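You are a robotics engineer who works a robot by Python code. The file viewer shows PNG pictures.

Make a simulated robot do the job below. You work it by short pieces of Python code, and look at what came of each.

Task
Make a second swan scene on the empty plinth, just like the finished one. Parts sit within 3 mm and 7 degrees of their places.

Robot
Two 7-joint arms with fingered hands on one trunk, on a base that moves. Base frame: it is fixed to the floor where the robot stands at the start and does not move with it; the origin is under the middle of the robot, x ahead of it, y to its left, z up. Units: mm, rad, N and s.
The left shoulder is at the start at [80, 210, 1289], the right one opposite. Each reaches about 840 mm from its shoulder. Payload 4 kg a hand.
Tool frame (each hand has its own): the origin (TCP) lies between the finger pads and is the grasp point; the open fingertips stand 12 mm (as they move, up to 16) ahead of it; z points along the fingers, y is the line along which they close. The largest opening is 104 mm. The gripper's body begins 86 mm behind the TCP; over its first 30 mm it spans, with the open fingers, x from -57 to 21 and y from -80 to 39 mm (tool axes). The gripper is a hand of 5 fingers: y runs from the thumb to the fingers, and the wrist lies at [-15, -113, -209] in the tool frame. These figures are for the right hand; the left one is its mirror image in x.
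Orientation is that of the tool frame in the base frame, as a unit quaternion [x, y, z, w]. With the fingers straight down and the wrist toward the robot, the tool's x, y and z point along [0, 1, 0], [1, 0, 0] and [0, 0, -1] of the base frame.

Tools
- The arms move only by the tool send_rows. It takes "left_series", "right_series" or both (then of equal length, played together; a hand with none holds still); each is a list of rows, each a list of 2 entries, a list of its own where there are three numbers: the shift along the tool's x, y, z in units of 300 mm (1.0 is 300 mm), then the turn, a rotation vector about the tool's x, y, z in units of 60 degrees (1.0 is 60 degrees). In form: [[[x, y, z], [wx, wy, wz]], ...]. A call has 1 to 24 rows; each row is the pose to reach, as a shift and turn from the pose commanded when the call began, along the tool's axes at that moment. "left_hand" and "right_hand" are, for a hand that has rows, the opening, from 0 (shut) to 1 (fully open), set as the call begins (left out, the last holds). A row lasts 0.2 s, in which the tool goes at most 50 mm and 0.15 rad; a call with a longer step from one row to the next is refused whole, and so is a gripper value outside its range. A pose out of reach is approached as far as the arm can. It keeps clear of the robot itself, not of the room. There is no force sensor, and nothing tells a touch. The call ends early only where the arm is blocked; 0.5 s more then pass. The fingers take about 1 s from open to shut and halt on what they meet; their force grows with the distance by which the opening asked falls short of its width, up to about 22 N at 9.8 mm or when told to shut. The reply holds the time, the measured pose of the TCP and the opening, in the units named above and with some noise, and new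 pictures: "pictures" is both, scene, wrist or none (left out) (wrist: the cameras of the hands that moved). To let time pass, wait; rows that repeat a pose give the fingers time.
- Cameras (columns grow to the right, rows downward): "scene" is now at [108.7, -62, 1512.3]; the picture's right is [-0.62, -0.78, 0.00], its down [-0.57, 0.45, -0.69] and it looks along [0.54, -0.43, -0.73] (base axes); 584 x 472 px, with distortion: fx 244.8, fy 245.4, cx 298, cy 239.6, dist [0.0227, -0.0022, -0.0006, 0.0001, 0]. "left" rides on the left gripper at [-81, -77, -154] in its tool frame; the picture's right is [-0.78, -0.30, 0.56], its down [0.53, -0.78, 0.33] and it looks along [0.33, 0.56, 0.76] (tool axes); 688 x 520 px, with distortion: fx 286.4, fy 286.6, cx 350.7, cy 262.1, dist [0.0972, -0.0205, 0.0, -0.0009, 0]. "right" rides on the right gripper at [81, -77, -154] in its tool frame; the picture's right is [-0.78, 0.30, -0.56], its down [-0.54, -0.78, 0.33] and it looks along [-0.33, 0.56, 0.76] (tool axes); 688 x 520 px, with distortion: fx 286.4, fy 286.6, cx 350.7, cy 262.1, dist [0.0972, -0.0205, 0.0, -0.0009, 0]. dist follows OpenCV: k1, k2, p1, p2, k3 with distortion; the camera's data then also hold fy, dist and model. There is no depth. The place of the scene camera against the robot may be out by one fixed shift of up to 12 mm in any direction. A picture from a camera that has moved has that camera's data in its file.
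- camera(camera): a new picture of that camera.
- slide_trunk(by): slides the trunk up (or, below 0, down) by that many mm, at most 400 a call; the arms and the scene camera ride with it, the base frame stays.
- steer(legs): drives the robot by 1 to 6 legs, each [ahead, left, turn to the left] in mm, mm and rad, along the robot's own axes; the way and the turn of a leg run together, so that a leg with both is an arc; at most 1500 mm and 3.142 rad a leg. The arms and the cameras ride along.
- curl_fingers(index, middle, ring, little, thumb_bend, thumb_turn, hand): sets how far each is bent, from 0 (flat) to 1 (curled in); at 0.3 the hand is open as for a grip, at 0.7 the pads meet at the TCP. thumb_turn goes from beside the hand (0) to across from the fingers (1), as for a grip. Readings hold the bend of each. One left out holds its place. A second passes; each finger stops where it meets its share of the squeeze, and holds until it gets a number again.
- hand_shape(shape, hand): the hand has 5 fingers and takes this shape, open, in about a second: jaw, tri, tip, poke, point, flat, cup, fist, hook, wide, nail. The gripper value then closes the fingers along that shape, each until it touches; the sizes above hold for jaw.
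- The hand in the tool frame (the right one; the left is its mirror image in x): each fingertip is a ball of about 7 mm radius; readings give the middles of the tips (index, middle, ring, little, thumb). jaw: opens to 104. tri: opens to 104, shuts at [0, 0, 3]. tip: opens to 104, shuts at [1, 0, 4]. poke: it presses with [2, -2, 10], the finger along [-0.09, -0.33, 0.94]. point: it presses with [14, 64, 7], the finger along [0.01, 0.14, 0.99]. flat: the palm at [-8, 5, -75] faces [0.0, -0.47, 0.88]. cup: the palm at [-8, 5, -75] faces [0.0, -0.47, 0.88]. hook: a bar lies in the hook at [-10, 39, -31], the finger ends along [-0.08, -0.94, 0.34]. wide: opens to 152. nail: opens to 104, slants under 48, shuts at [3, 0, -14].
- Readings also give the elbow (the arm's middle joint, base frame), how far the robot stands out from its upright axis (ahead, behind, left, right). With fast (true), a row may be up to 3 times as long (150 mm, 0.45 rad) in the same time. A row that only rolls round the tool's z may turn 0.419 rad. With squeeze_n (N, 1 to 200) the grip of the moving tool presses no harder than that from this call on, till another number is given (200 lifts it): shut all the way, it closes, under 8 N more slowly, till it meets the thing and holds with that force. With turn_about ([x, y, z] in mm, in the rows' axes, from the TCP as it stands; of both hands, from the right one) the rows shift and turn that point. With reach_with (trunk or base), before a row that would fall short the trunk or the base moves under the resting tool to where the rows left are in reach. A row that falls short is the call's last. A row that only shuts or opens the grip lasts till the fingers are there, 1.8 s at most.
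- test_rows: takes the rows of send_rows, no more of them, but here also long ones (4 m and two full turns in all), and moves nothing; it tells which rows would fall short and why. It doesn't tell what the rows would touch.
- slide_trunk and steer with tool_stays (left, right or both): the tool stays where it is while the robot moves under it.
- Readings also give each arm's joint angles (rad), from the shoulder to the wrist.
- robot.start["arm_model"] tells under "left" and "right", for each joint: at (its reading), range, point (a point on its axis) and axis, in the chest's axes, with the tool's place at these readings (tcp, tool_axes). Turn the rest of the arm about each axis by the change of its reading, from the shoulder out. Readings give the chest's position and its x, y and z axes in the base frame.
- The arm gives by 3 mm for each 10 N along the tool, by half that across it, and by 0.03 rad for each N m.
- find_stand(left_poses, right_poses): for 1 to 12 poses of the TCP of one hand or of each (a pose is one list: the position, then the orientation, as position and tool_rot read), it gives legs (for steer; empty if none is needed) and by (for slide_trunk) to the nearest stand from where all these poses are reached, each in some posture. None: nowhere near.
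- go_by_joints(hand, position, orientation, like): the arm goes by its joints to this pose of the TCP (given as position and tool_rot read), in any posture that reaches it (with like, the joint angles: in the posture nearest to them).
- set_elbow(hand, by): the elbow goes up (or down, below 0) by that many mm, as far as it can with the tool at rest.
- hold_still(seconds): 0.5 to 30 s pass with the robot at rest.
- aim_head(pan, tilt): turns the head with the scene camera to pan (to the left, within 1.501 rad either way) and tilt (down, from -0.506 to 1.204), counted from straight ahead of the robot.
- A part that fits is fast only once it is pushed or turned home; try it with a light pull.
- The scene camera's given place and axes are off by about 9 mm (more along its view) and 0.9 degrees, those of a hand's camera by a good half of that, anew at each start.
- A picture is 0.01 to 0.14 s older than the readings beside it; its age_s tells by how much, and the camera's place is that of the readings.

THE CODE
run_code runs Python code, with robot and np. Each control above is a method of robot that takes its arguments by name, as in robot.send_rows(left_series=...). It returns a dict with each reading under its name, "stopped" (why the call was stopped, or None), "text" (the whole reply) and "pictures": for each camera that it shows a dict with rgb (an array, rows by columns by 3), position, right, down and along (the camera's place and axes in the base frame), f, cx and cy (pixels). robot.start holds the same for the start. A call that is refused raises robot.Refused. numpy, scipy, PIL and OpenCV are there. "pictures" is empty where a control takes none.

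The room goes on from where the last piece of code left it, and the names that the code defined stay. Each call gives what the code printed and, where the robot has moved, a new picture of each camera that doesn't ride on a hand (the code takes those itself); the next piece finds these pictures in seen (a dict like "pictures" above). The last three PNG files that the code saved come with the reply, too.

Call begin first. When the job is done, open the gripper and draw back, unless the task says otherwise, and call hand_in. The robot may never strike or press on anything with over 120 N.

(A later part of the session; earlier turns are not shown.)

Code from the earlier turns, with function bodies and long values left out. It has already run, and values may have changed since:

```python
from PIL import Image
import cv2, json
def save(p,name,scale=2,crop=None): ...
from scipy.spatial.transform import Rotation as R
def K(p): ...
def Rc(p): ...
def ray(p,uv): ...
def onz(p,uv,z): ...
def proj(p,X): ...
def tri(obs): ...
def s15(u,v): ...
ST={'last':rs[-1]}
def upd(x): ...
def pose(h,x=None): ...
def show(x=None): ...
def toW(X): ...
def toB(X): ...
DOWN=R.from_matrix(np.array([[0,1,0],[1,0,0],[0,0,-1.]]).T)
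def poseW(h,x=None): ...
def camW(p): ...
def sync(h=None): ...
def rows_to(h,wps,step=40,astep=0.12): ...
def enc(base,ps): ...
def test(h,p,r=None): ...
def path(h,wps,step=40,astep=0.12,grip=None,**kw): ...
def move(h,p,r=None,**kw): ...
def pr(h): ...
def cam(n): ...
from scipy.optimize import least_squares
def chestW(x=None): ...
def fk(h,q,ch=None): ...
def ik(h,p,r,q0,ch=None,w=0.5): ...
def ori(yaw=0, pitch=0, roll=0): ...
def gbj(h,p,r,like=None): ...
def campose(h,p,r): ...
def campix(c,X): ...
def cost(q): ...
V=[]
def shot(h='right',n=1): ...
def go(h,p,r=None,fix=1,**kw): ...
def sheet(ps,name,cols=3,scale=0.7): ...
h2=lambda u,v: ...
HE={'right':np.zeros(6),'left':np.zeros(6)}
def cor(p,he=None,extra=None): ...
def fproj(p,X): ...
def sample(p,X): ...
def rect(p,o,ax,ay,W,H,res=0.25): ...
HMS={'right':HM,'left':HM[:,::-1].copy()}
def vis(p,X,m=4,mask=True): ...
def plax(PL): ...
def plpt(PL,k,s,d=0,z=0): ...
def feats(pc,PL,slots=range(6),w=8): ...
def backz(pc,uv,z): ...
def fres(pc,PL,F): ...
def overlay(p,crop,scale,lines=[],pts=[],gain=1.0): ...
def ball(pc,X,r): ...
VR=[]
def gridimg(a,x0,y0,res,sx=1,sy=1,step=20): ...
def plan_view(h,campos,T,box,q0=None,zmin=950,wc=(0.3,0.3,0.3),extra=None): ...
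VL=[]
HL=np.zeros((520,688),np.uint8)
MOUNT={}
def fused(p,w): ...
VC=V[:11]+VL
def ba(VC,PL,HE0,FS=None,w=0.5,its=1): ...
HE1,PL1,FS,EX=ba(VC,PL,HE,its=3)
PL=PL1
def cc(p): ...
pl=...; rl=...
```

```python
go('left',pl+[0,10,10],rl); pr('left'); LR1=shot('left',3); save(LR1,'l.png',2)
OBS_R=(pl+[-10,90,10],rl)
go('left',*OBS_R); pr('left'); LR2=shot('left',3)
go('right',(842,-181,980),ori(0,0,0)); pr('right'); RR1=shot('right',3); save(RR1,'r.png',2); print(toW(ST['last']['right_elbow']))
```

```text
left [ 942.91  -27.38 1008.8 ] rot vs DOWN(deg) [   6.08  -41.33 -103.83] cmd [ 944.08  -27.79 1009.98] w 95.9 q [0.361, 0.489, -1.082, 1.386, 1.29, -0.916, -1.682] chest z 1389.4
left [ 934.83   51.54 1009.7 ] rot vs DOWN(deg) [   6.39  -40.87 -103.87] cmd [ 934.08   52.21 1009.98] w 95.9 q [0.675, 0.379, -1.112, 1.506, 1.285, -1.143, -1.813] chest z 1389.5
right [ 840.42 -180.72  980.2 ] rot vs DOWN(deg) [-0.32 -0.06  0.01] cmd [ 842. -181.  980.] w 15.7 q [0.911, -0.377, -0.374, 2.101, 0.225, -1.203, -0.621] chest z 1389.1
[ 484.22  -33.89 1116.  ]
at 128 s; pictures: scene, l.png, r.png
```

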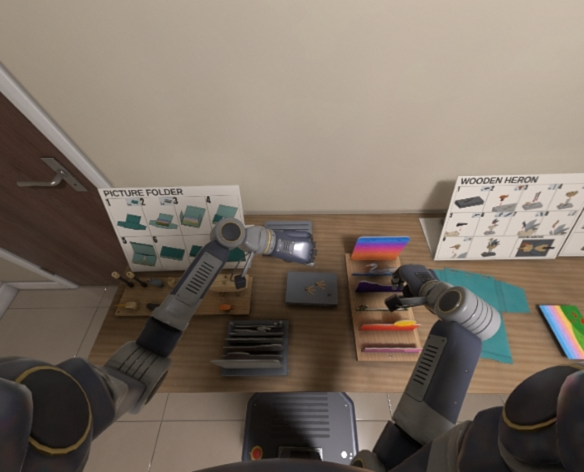

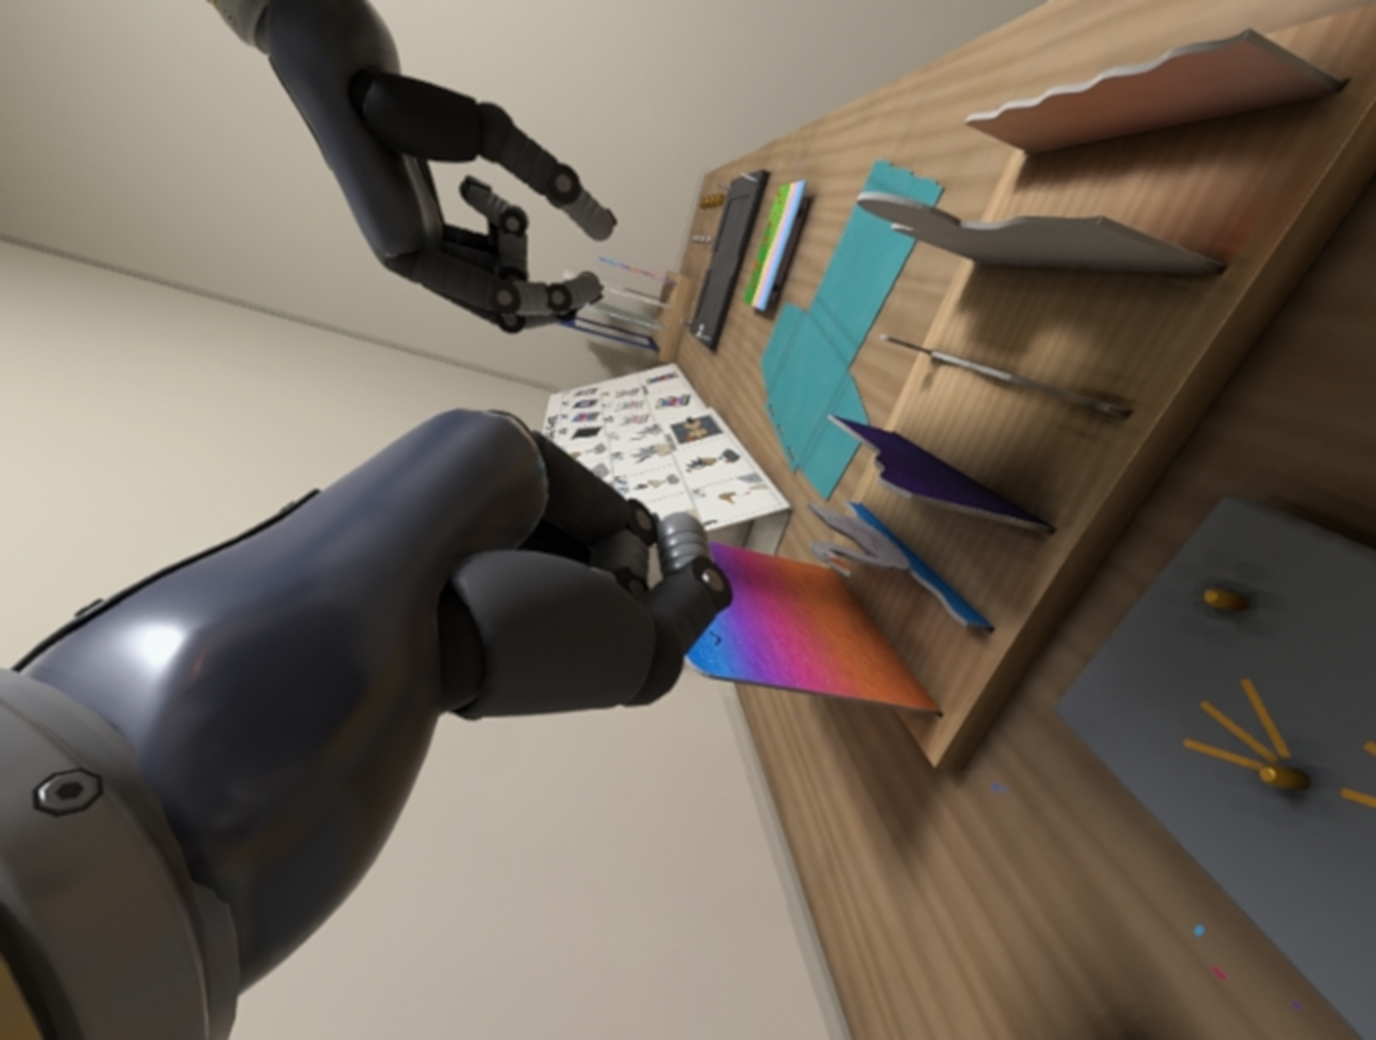

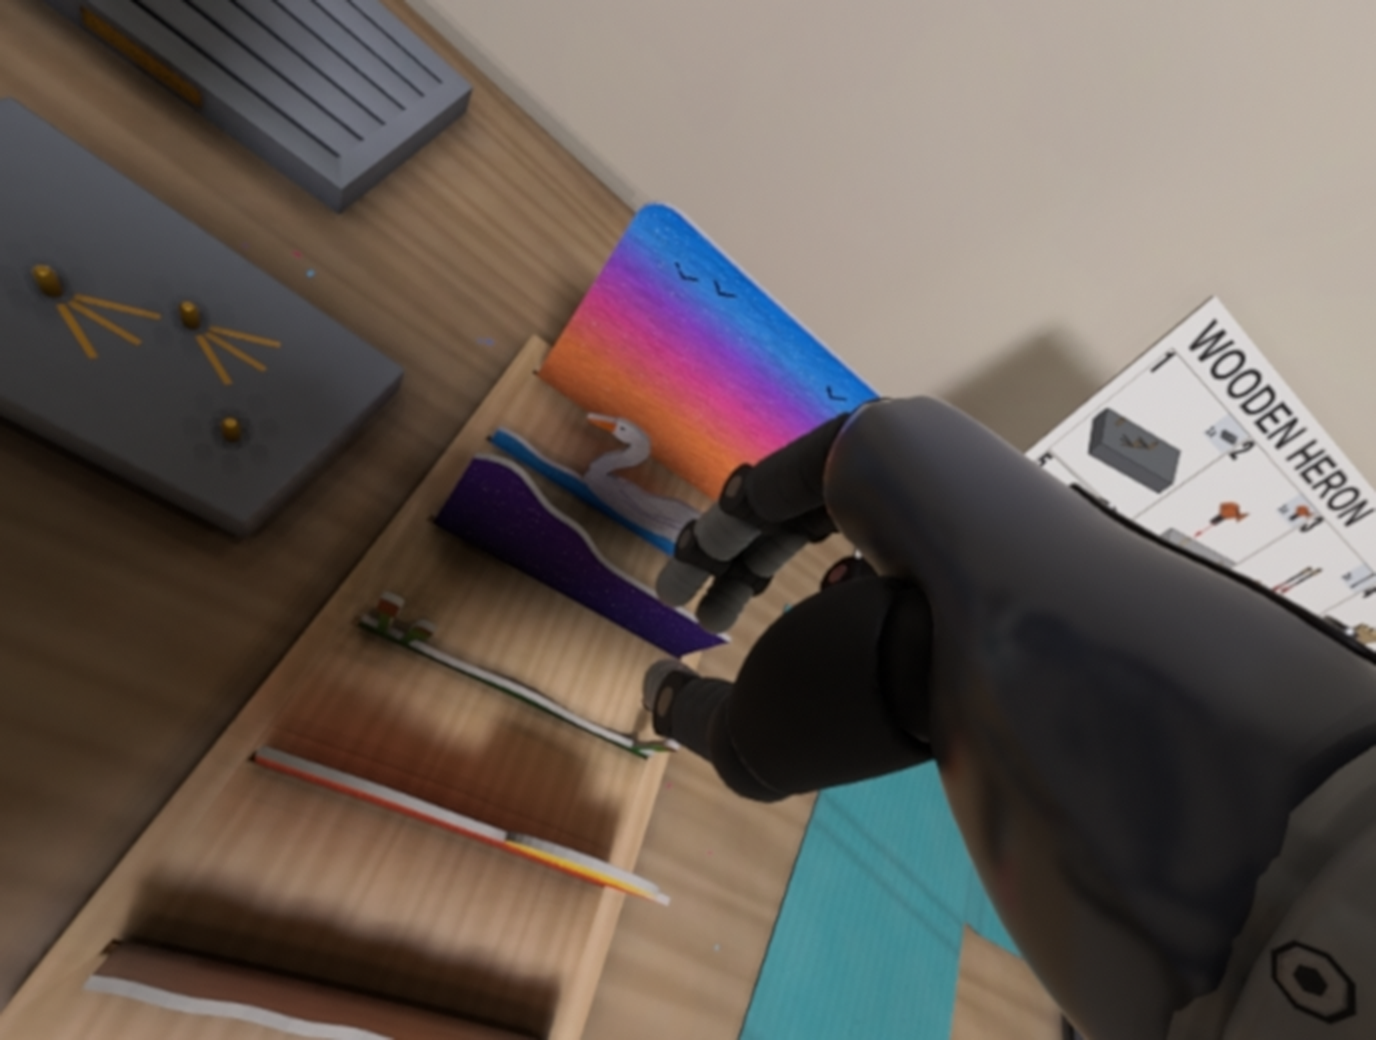

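```python
a,b=cc(LR1),cc(RR1); C=[cc(p) for p in VR]
for n,ua,ub,more in [('pink',(1345,84),(108,944),[]),('sun',(1223,268),(253,759),[]),('reeds',(1129,412),(360,620),[(C[2],h2(53,539))]),('purple',(1052,529),(432,517),[(C[2],h2(128,408))]),('swan',(991,629),(489,438),[(C[1],h2(287,422))]),('sky',(940,714),(536,373),[(C[2],h2(225,226)),(C[1],h2(340,343))]),('corner',(935,766),(533,334),[(C[2],h2(207,182))])]:
    print(n,tri([(a,h2(*ua)),(b,h2(*ub))]+more))
ims=[gridimg(255*(rect(c,(1060,-80,818),(0,-1,0),(-1,0,0),205,370,0.4)/255)**0.7,-80,1060,0.4,-1,-1,10) for c in (a,b,C[2])]
sheet(ims,'s.png',3,1)
```

```text
pink (array([720.56, -97.76, 820.51]), [0.3, 0.3])
sun (array([779.67, -99.01, 819.43]), [0.8, 0.8])
reeds (array([840.6 , -98.7 , 820.32]), [0.7, 0.8, 0.7])
purple (array([900.2 , -98.15, 821.2 ]), [0.3, 0.3, 0.3])
swan (array([960.56, -97.66, 820.65]), [0.1, 0.8, 0.8])
sky (array([1020.8 ,  -97.98,  820.08]), [0.1, 1.0, 0.2, 0.8])
corner (array([1045.91,  -84.3 ,  819.27]), [0.1, 1.0, 0.9])
at 128 s; pictures: s.png
```

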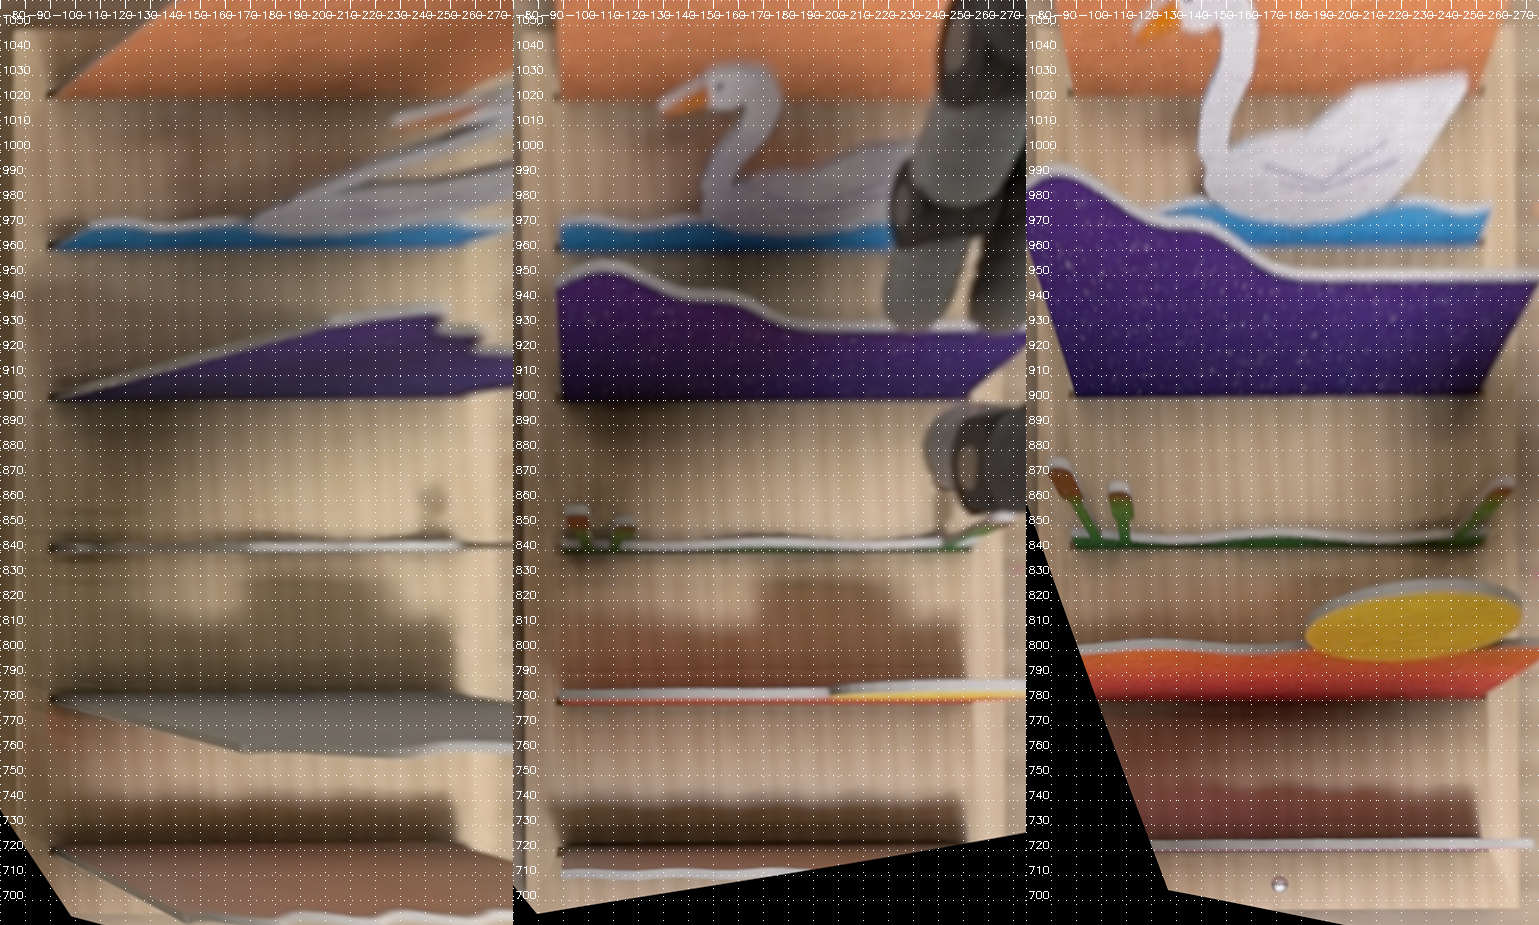

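```python
RU=dict(pink=720.8,sun=780.8,reeds=840.8,purple=900.8,swan=960.8,sky=1020.8); RZ=820.3; RVC=-179.5
go('right',(840.8,-179.5,940),ori(0,0,0),step=20); pr('right'); RR2=shot('right',3)
go('right',(840.8,-179.5,880),ori(0,0,0),step=15); pr('right'); RR3=shot('right',3); LR3=shot('left',3)
ims=[gridimg(255*(rect(cc(c),(839.3,-90,885),(0,-1,0),(0,0,-1),180,75,0.22)/255)**0.6,-90,885,0.22,-1,-1,10) for c in (VR[2],VR[3],RR2,RR3)]
sheet(ims,'s.png',2,1); save(RR3,'r.png',2); save(LR3,'l.png',3,(300,0,688,350))
```

```text
right [ 841.93 -179.06  940.9 ] rot vs DOWN(deg) [ 0.25 -0.03  0.01] cmd [ 840.8 -179.5  940. ] w 15.7 q [0.899, -0.403, -0.342, 1.984, 0.26, -1.075, -0.677] chest z 1389.1
right [ 840.91 -178.92  880.  ] rot vs DOWN(deg) [-0.19  0.13  0.17] cmd [ 840.8 -179.5  880. ] w 15.7 q [0.902, -0.408, -0.318, 1.785, 0.314, -0.887, -0.778] chest z 1389.9
at 133 s; pictures: scene, s.png, r.png, l.png
```

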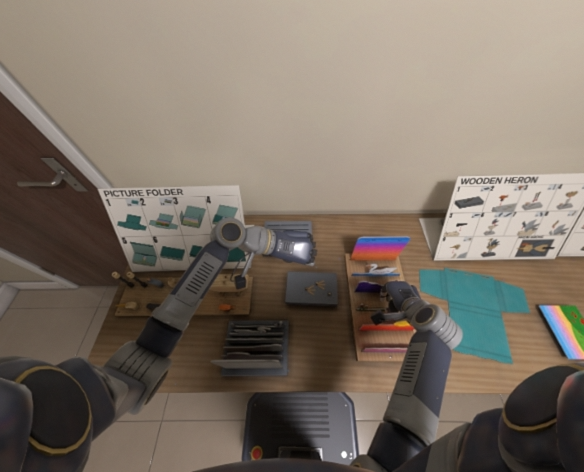

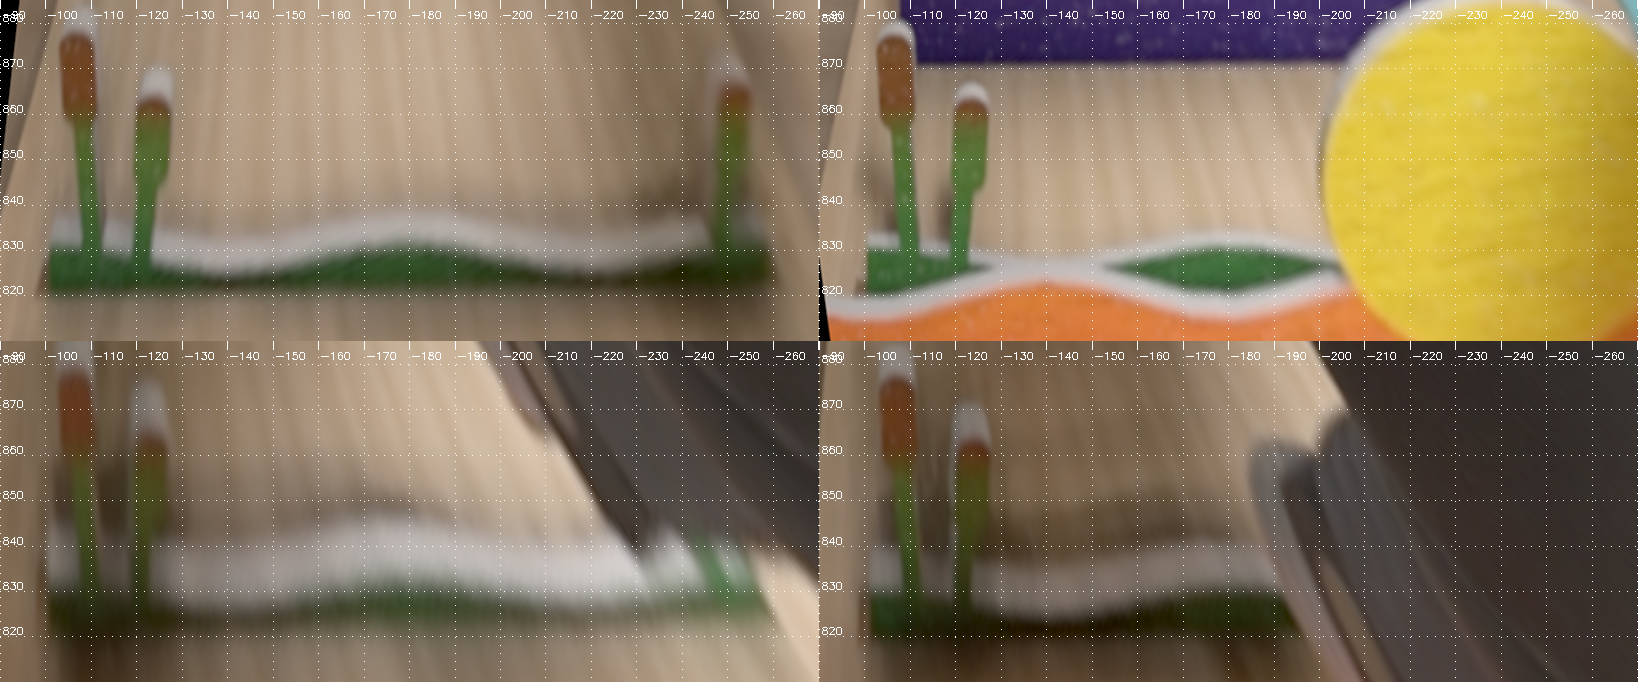

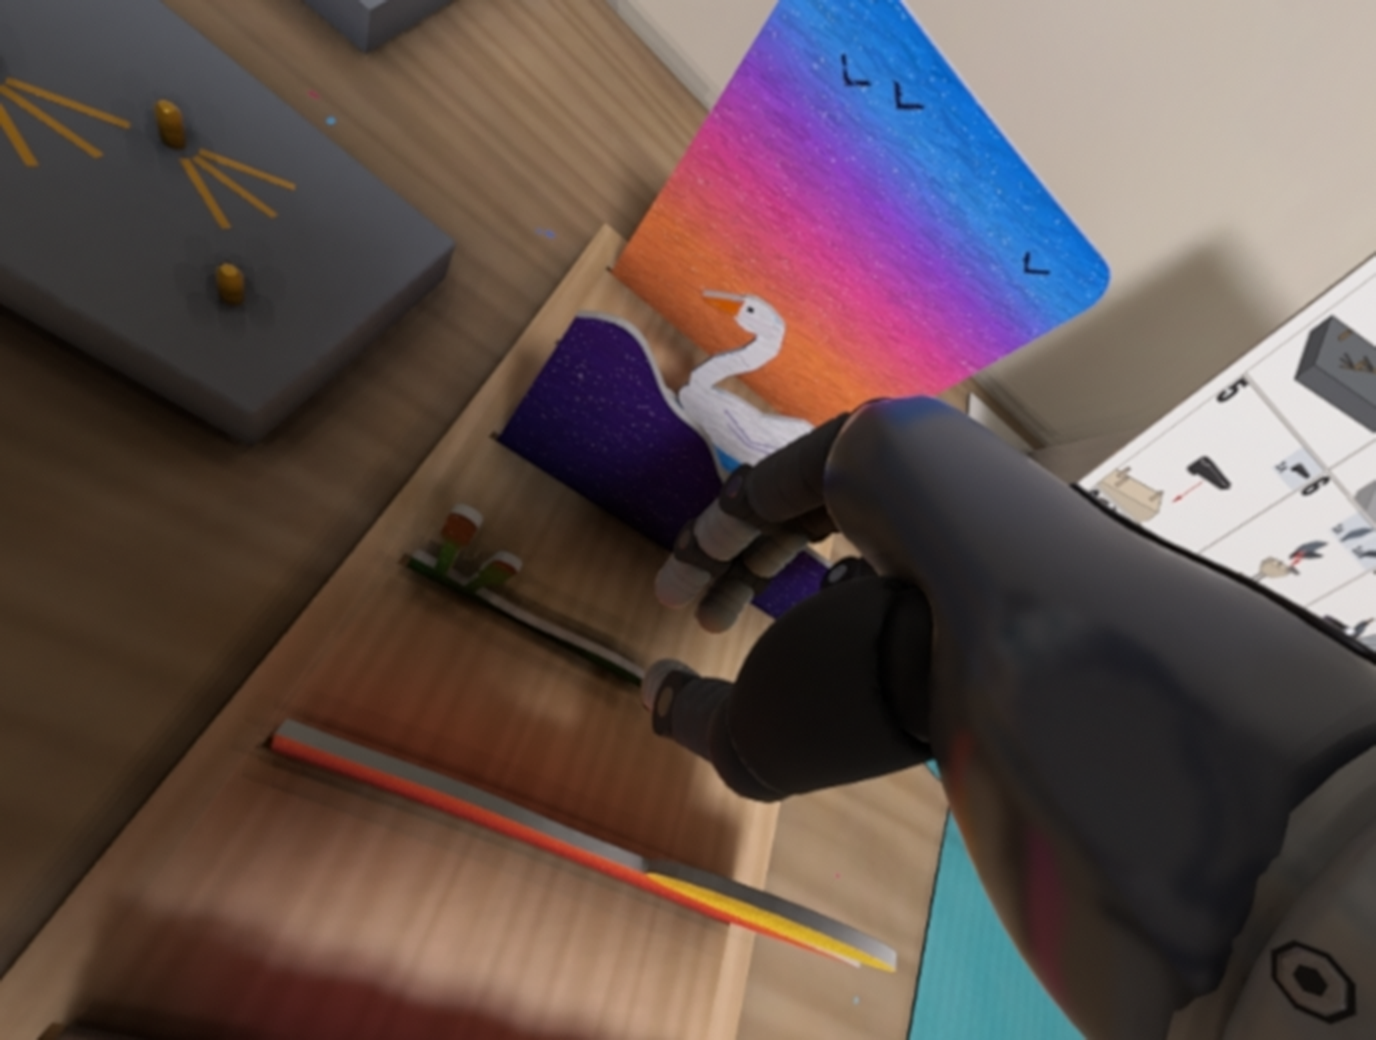

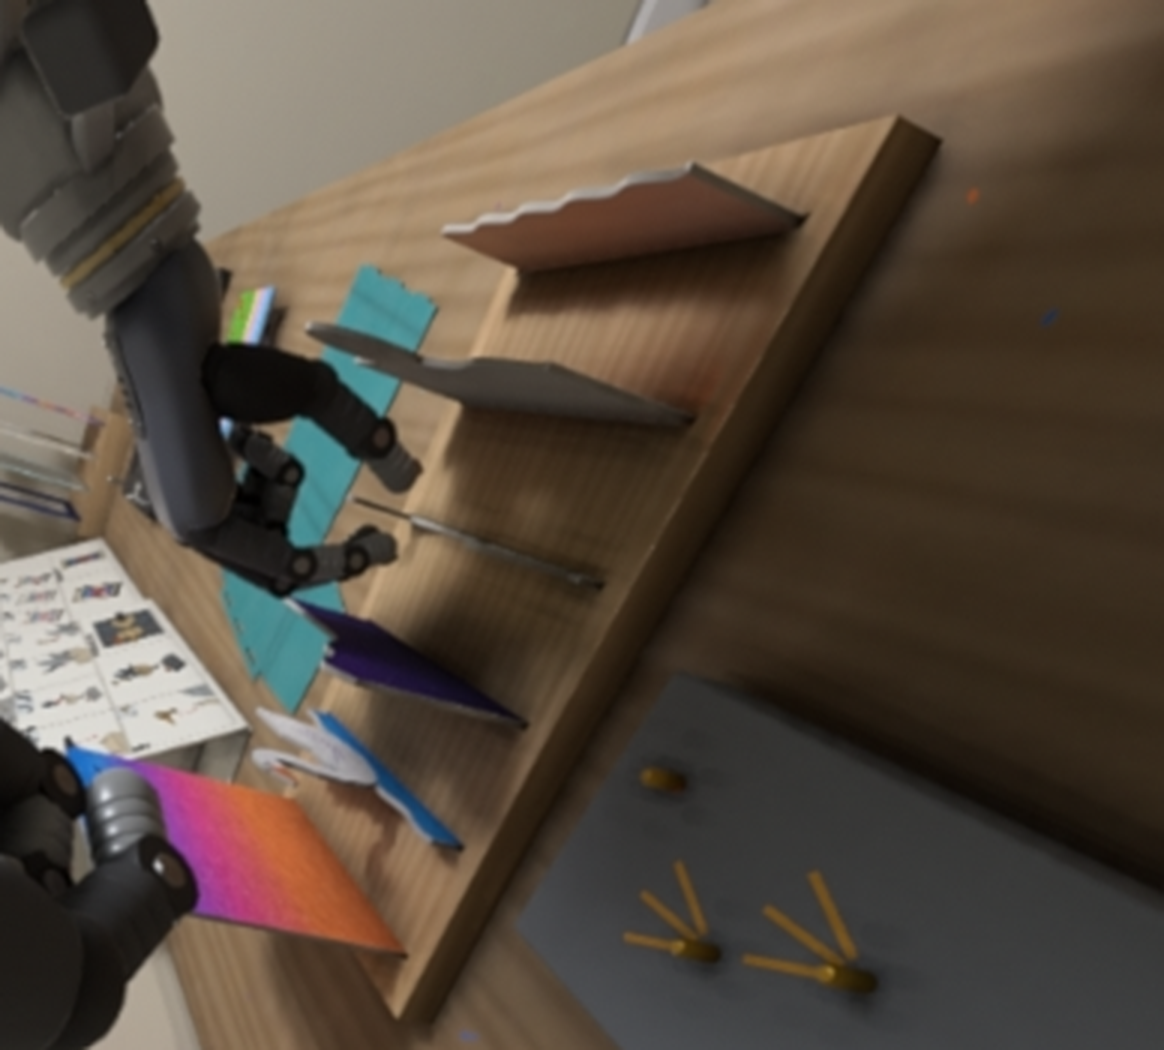

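```python
def rel(h,d=(0,0,0),rv=(0,0,0),step=5,astep=0.05,about=None,grip=None,**kw):
    # shift d and turn rv (deg), both in table axes, from the commanded pose
    p,r=poseW(h); d=np.array(d,float); rv=np.radians(np.array(rv,float))
    n=max(1,int(np.ceil(max(np.linalg.norm(d)/step,np.linalg.norm(rv)/astep)-1e-6))); n=min(n,24); ps=[]
    for i in range(1,n+1):
        Q=R.from_rotvec(rv*i/n); c=p if about is None else np.array(about,float)
        ps.append((c+Q.apply(p-c)+d*i/n,Q*r))
    args={h+'_series':enc((p,r),ps)}
    if grip is not None: args[h+'_hand']=grip
    x=upd(robot.send_rows(**args,**kw)); sync(h); return x
def grip(h,val,wait=1.0,**kw):
    x=upd(robot.send_rows(**{h+'_series':[[[0,0,0],[0,0,0]]],h+'_hand':val},**kw))
    x=upd(robot.hold_still(seconds=wait)); print('width',x[h+'_gripper_width'],x[h+'_fingertips']); return x
def toolest(p):
    q=fused(p,0.5); mp,mr=MOUNT[p['hand']]; r=R.from_matrix(Rc(q))*mr.inv(); return q['position']-r.apply(mp),r
def pe(p):
    a,r=toolest(p); print('tool',a,np.degrees((r*DOWN.inv()).as_rotvec()))
def sideview(p,v,u0,z0,W=140,H=120,res=0.2):
    return gridimg(255*(rect(cc(p),(u0-W/2,v,z0+H-20),(1,0,0),(0,0,-1),W,H,res)/255)**0.6,u0-W/2,z0+H-20,res,1,-1,10)
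grip('right',0.11)
go('right',(840.8,-179.7,850),ori(0.3,0,0),step=10); p=shot('right'); pe(p); l=shot('left',3)
save(sideview(l,-175,840.8,820,160,160),'s.png',1.3)
```

```text
width 10.2 [[9.1, 13.4, 3.9], [-9.3, 13.4, 4.0], [-24.7, -6.1, -54.3], [-34.7, -8.3, -62.7], [-0.6, -13.5, 2.8]]
tool [ 842.05 -179.13  850.67] [-0.11 -0.2   0.52]
at 138 s; pictures: scene, s.png
```

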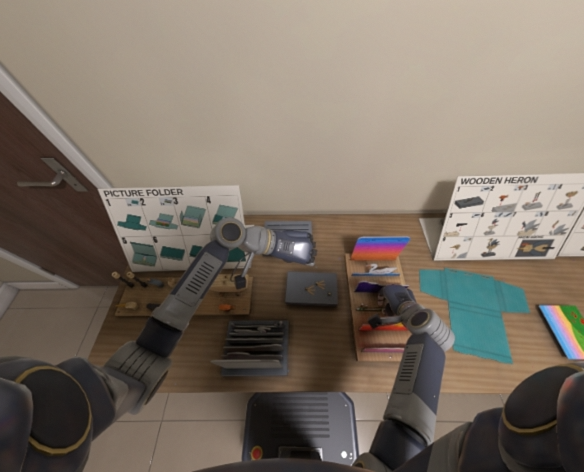

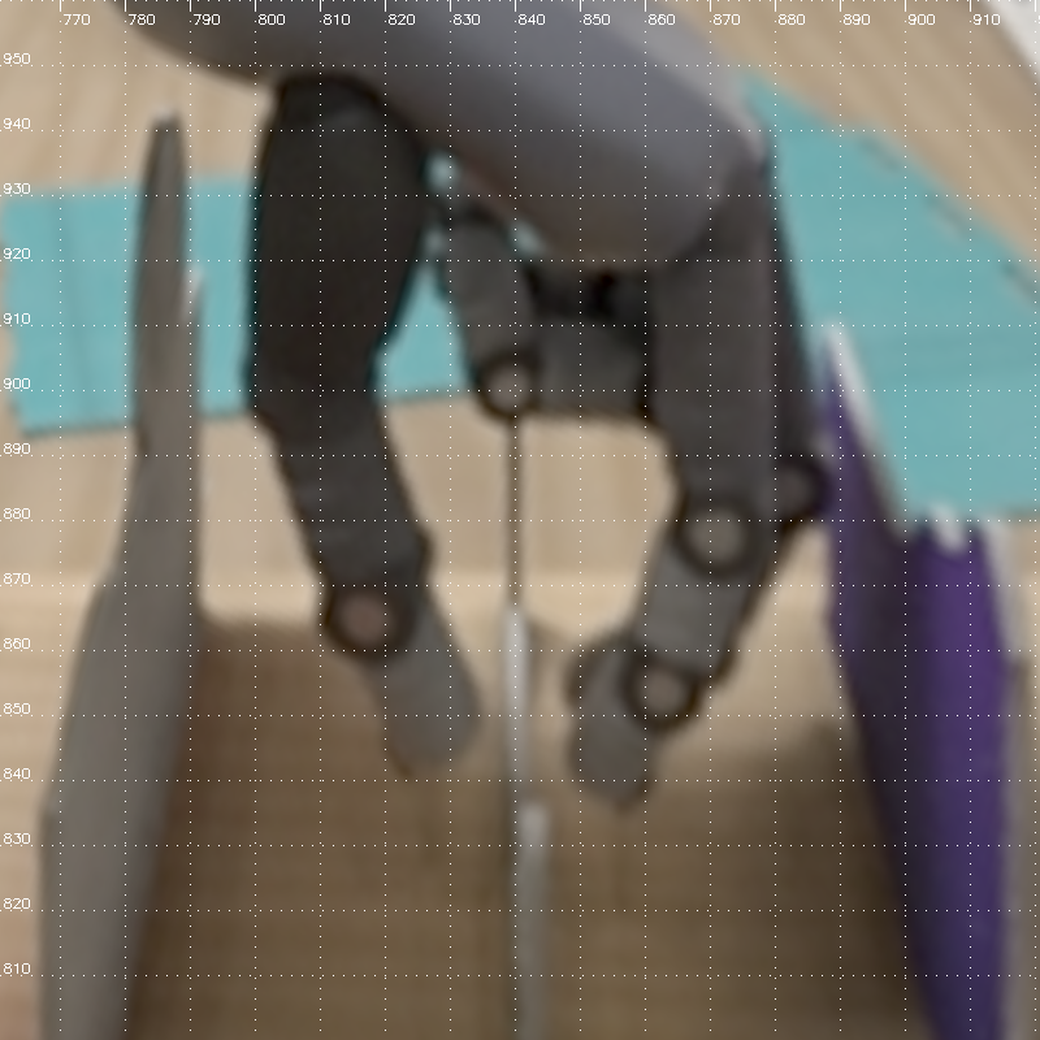

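```python
rel('right',(-0.8,-0.4,-14)); p=shot('right'); pe(p)
rel('right',(0,0,-3)); p=shot('right'); pe(p)
rel('right',(0,0,-2)); p=shot('right',3); pe(p); print(p['tips']); l=shot('left',3)
save(sideview(l,-175,840.8,820,160,160),'s.png',1.3); Image.fromarray(overlay(p,np.array([180,220,420,400]),5,gain=1.6)).save('r.png')
```

```text
tool [ 840.99 -177.65  838.38] [-0.07 -0.32  0.56]
tool [ 840.38 -180.23  835.15] [-0.12 -0.32  0.54]
tool [ 839.82 -179.35  832.91] [-0.09 -0.28  0.57]
[[9.1, 13.4, 3.9], [-9.3, 13.4, 4.0], [-24.7, -6.1, -54.3], [-34.7, -8.3, -62.7], [-0.6, -13.5, 2.8]]
at 142 s; pictures: scene, s.png, r.png
```

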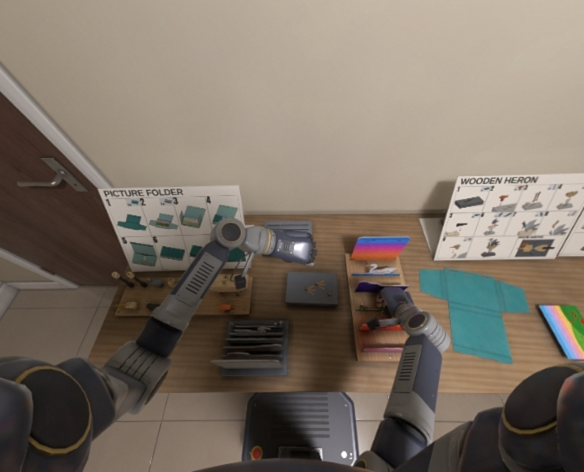

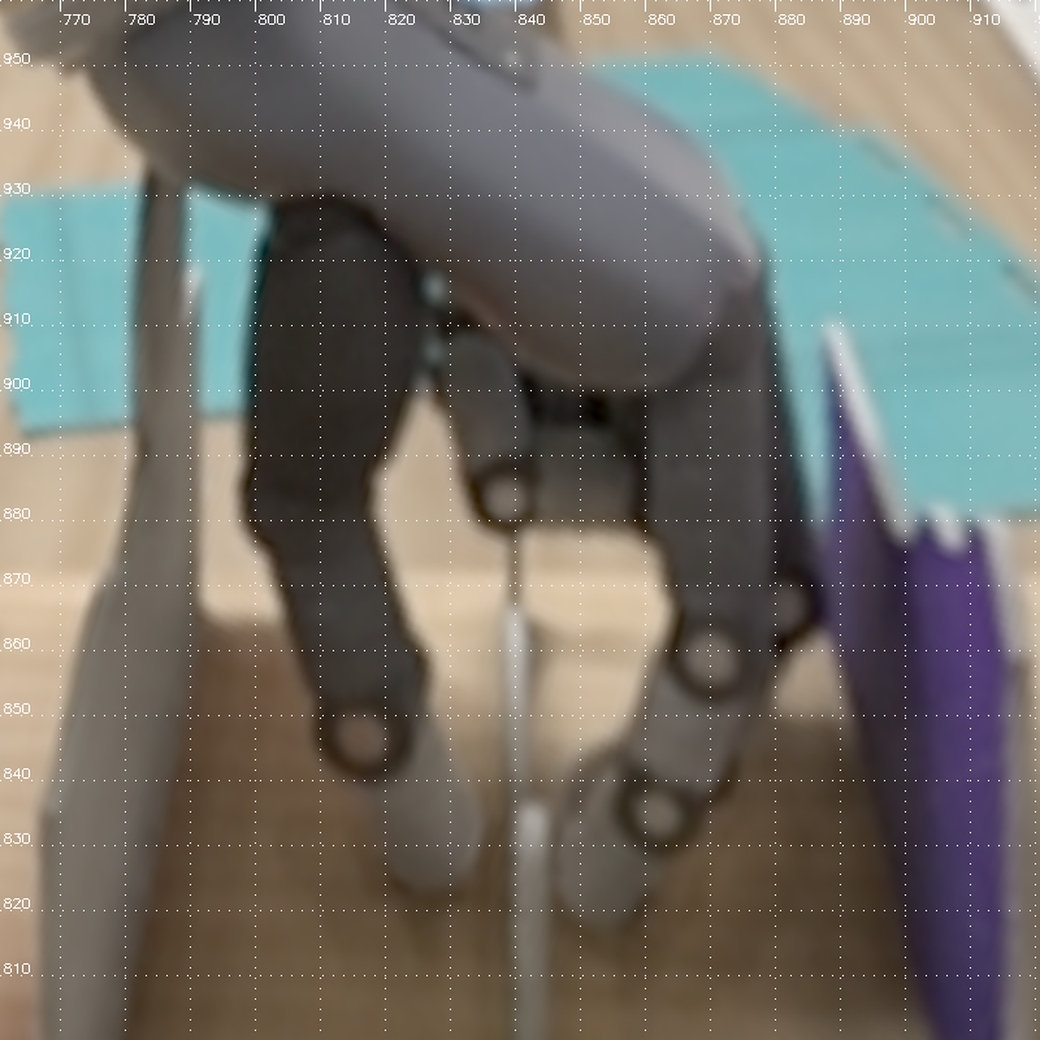

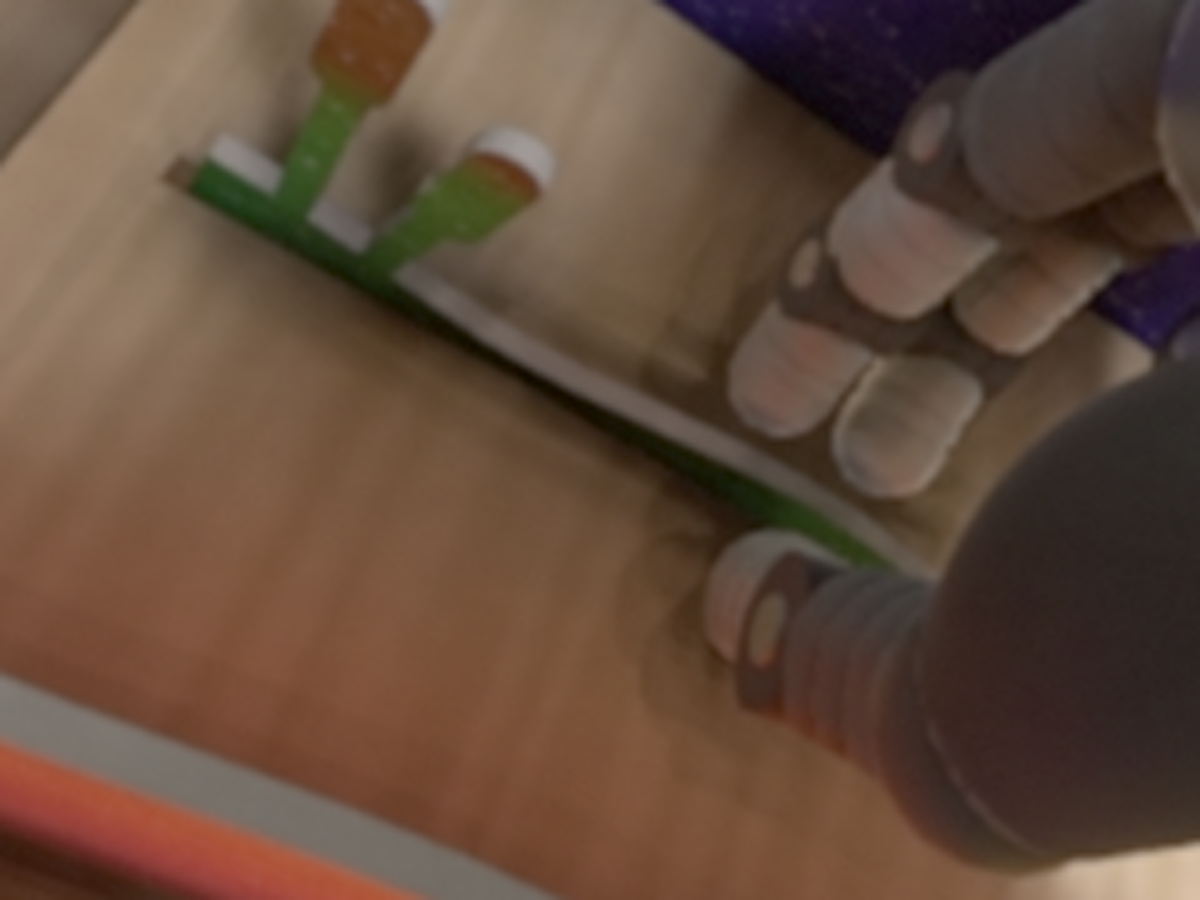

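```python
p0=p
rel('right',(0.3,0,-1.5)); p=shot('right',3); pe(p); print(p['tips'])
def shift(pa,pb,box):
    a=np.asarray(pa['rgb'],np.float32).mean(2);b=np.asarray(pb['rgb'],np.float32).mean(2)
    x0,y0,x1,y1=box; M=np.array([[1,0,x0],[0,1,y0]],np.float32)
    _,M=cv2.findTransformECC(a[y0:y1,x0:x1].copy(),b,M,cv2.MOTION_TRANSLATION,(3,100,1e-6),None,1); return M[:,2]-[x0,y0]
print('strip',shift(p0,p,(205,225,300,300)),'index',shift(p0,p,(322,285,352,310)),'thumb',shift(p0,p,(320,325,345,360)))
Image.fromarray(overlay(p,np.array([180,220,420,400]),5,gain=1.6)).save('r.png')
```

```text
tool [ 840.5  -178.95  832.97] [-0.15 -0.2   0.62]
[[9.1, 13.4, 3.9], [-9.3, 13.4, 4.0], [-24.7, -6.1, -54.3], [-34.7, -8.3, -62.7], [-0.6, -13.5, 2.8]]
strip [ 0.56 -0.62] index [ 0.13 -0.15] thumb [-0.02 -0.01]
at 143 s; pictures: scene, r.png
```

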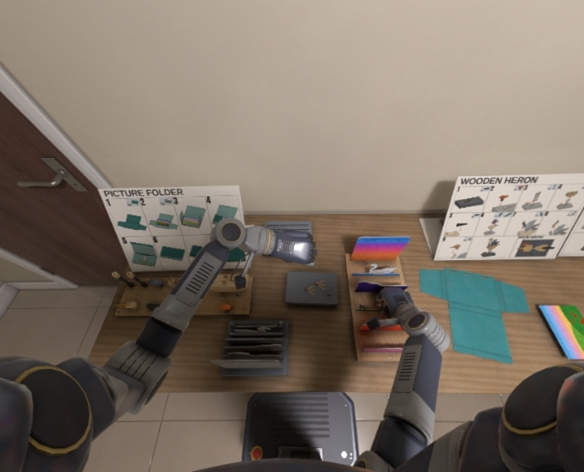

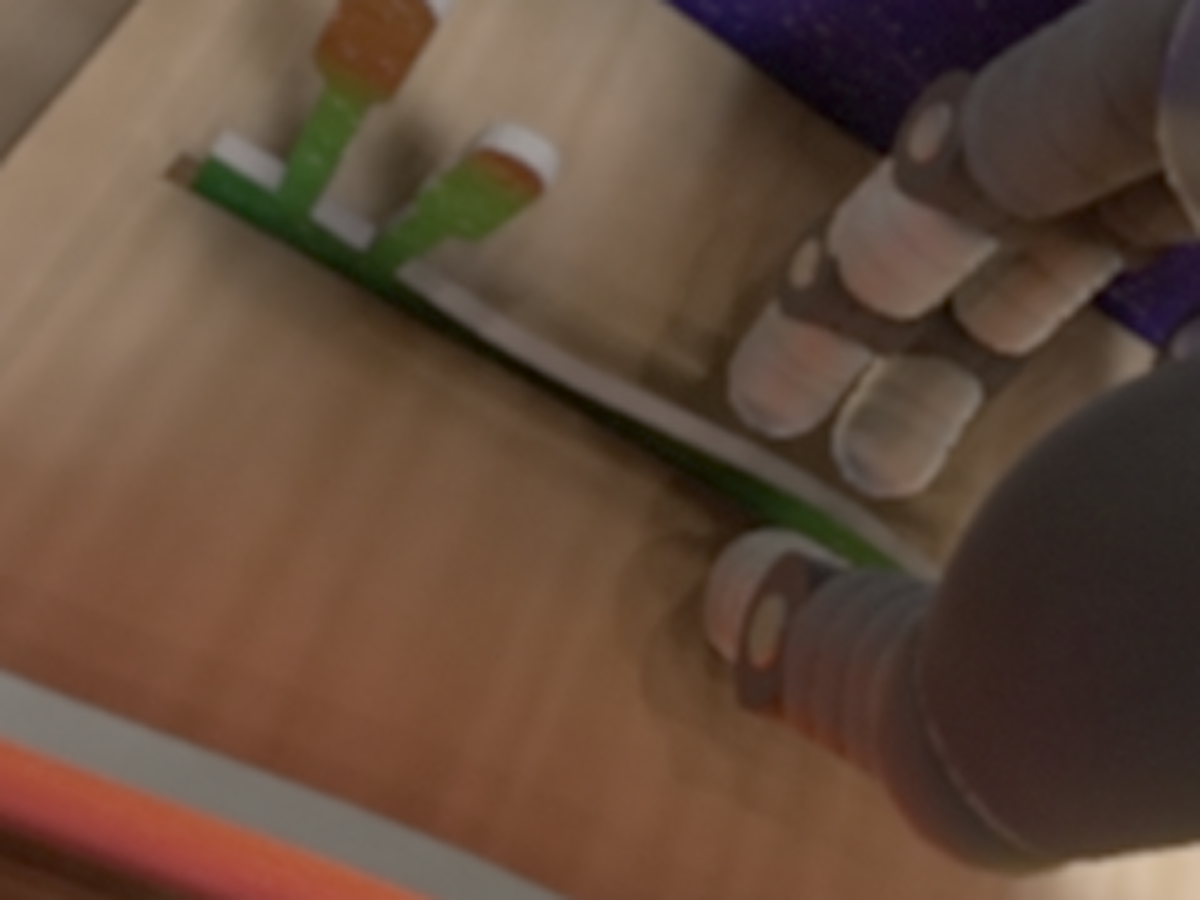

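```python
def lbox(l,X,r=18):
    u,v=fproj(cc(l),np.array(X,float)).astype(int); return (u-r,v-r,u+r,v+r)
la=shot('left',3); pa=p
for i in range(2):
    rel('right',(0,0,-1)); p=shot('right',3); pe(p); print(p['tips'],ST['last']['right_bend']); l=shot('left',3)
    print('hand in left cam',shift(la,l,lbox(la,(845,-165,925),12)),'bg',shift(la,l,lbox(la,(780,-100,820))),'strip',shift(pa,p,(205,225,300,300)),'index',shift(pa,p,(322,285,352,310)))
    la=l;pa=p
print(fproj(cc(l),np.array([845,-165,924.]))-fproj(cc(l),np.array([845,-165,925.])))
```

```text
tool [ 842.   -179.85  831.53] [-0.13 -0.29  0.58]
[[8.6, 12.4, 3.4], [-9.3, 13.4, 4.0], [-24.7, -6.1, -54.3], [-34.7, -8.3, -62.7], [0.4, -14.0, 2.0]] [0.66, 0.66, 0.95, 0.96, 0.64, 1.0]
hand in left cam [-0.16  0.67] bg [-0.09  0.27] strip [-0.41  1.5 ] index [-0.25  0.88]
tool [ 841.65 -179.78  831.8 ] [-0.16 -0.17  0.53]
[[9.6, 13.3, 3.8], [-9.3, 13.4, 4.0], [-24.7, -6.1, -54.3], [-34.7, -8.3, -62.7], [-0.3, -13.8, 3.3]] [0.65, 0.66, 0.95, 0.96, 0.66, 1.0]
hand in left cam [0.05 0.07] bg [-0.05 -0.11] strip [ 0.17 -0.21] index [ 0.3  -0.89]
[0.69 0.23]
at 146 s; pictures: scene
```

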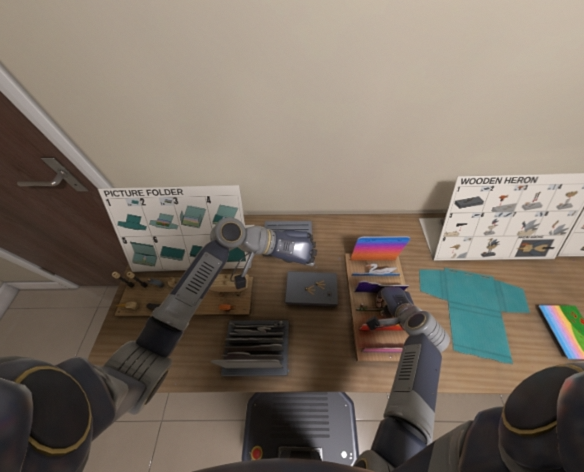

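```python
rel('right',(-0.4,0,1.7)); pb=shot('right',3); pe(pb)
grip('right',0,wait=1.5,squeeze_n=15); pg=shot('right',3); pe(pg); lg=shot('left',3)
print('strip',shift(pb,pg,(205,225,300,300)))
save(sideview(lg,-175,840.8,820,100,100,0.125),'s.png',1.2); Image.fromarray(overlay(pg,np.array([180,220,420,400]),5,gain=1.6)).save('r.png')
```

```text
tool [ 840.53 -179.94  832.57] [-0.14 -0.17  0.57]
width 0.0 [[9.0, 6.1, 4.6], [-7.0, 4.3, 4.4], [-24.6, -6.5, -64.3], [-36.9, -6.4, -71.0], [0.9, -6.5, 2.6]]
tool [ 841.07 -179.72  831.96] [-0.06 -0.38  0.55]
strip [-1.23 -0.29]
at 150 s; pictures: scene, s.png, r.png
```

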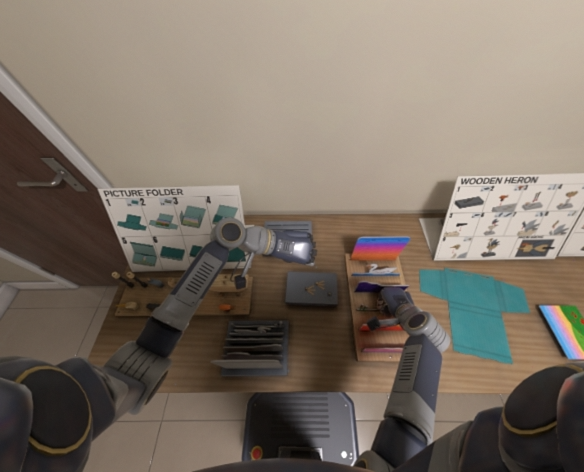

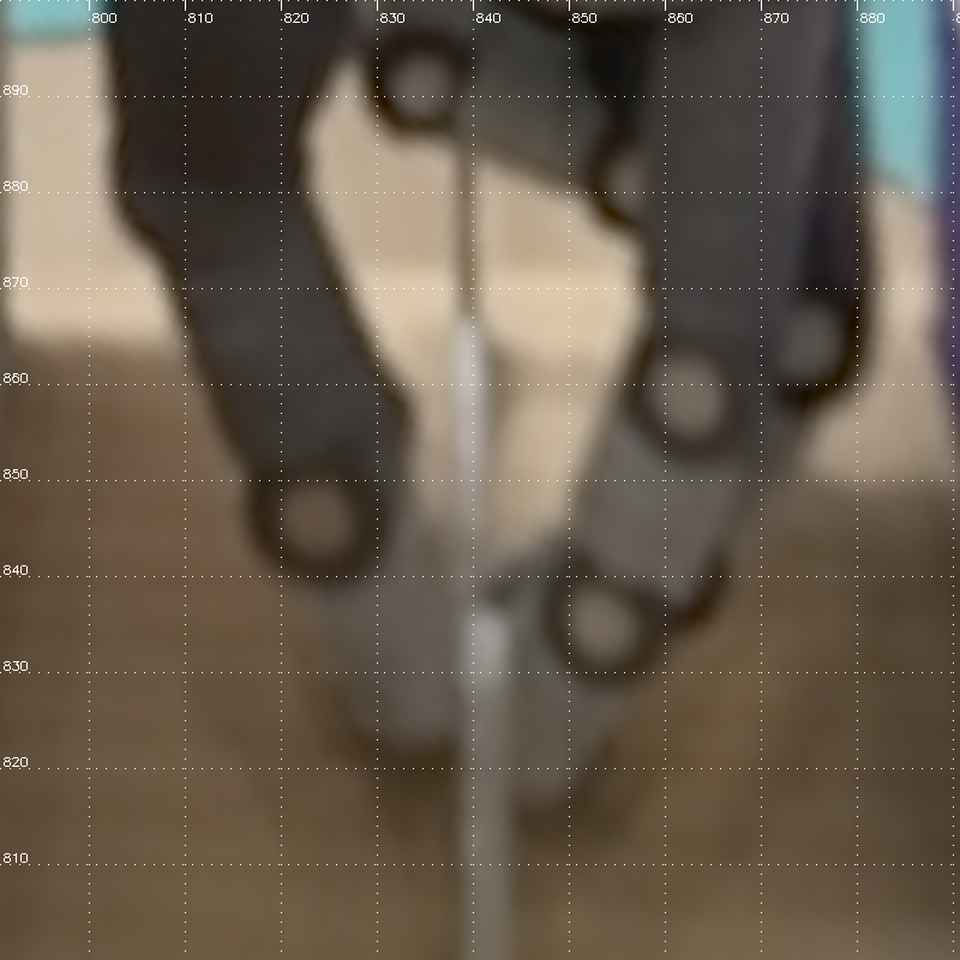

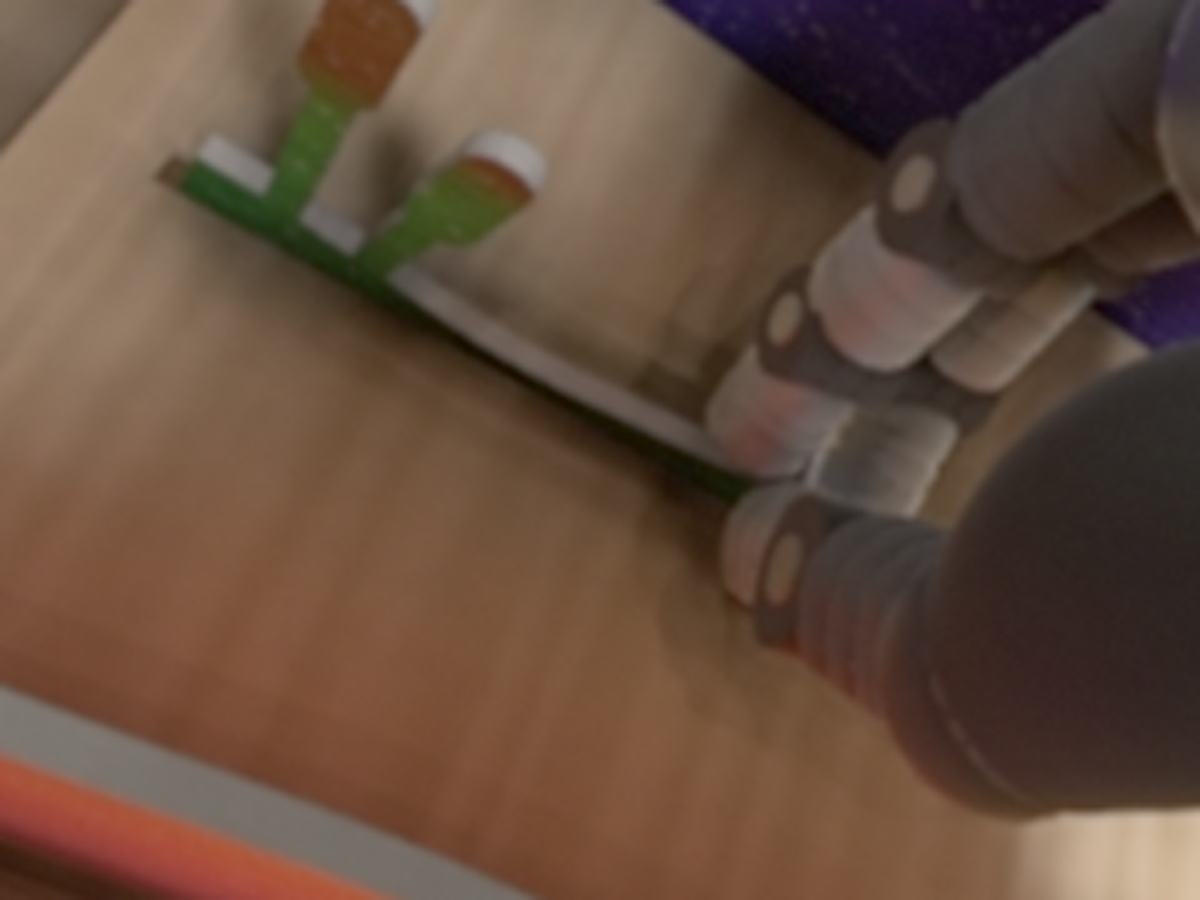

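```python
rel('right',(0,0,6),step=1.5); p1=shot('right',3); pe(p1); print('strip',shift(pg,p1,(215,225,300,300)),p1['tips'])
a=overlay(p1,np.array([180,220,420,400]),3.4,gain=1.6)
rel('right',(0,0,12),step=1.5); p2=shot('right',3); pe(p2); print(p2['tips']); l=shot('left',3)
sheet([a,overlay(p2,np.array([180,220,420,400]),3.4,gain=1.6)],'r.png',2,1)
save(sideview(l,-175,840.8,820,100,100,0.125),'s.png',1.2)
```

```text
tool [ 840.71 -178.61  836.98] [-0.12 -0.27  0.61]
strip [-0.09  0.64] [[9.0, 6.1, 4.6], [-7.0, 4.3, 4.4], [-25.2, -5.2, -64.4], [-36.9, -6.4, -71.0], [0.9, -6.5, 2.6]]
tool [ 841.86 -178.89  850.  ] [-0.16 -0.22  0.56]
[[7.5, 5.2, 3.8], [-10.0, 5.5, 4.4], [-25.2, -5.2, -64.4], [-36.9, -6.4, -71.0], [-0.3, -7.8, 2.3]]
at 155 s; pictures: scene, r.png, s.png
```

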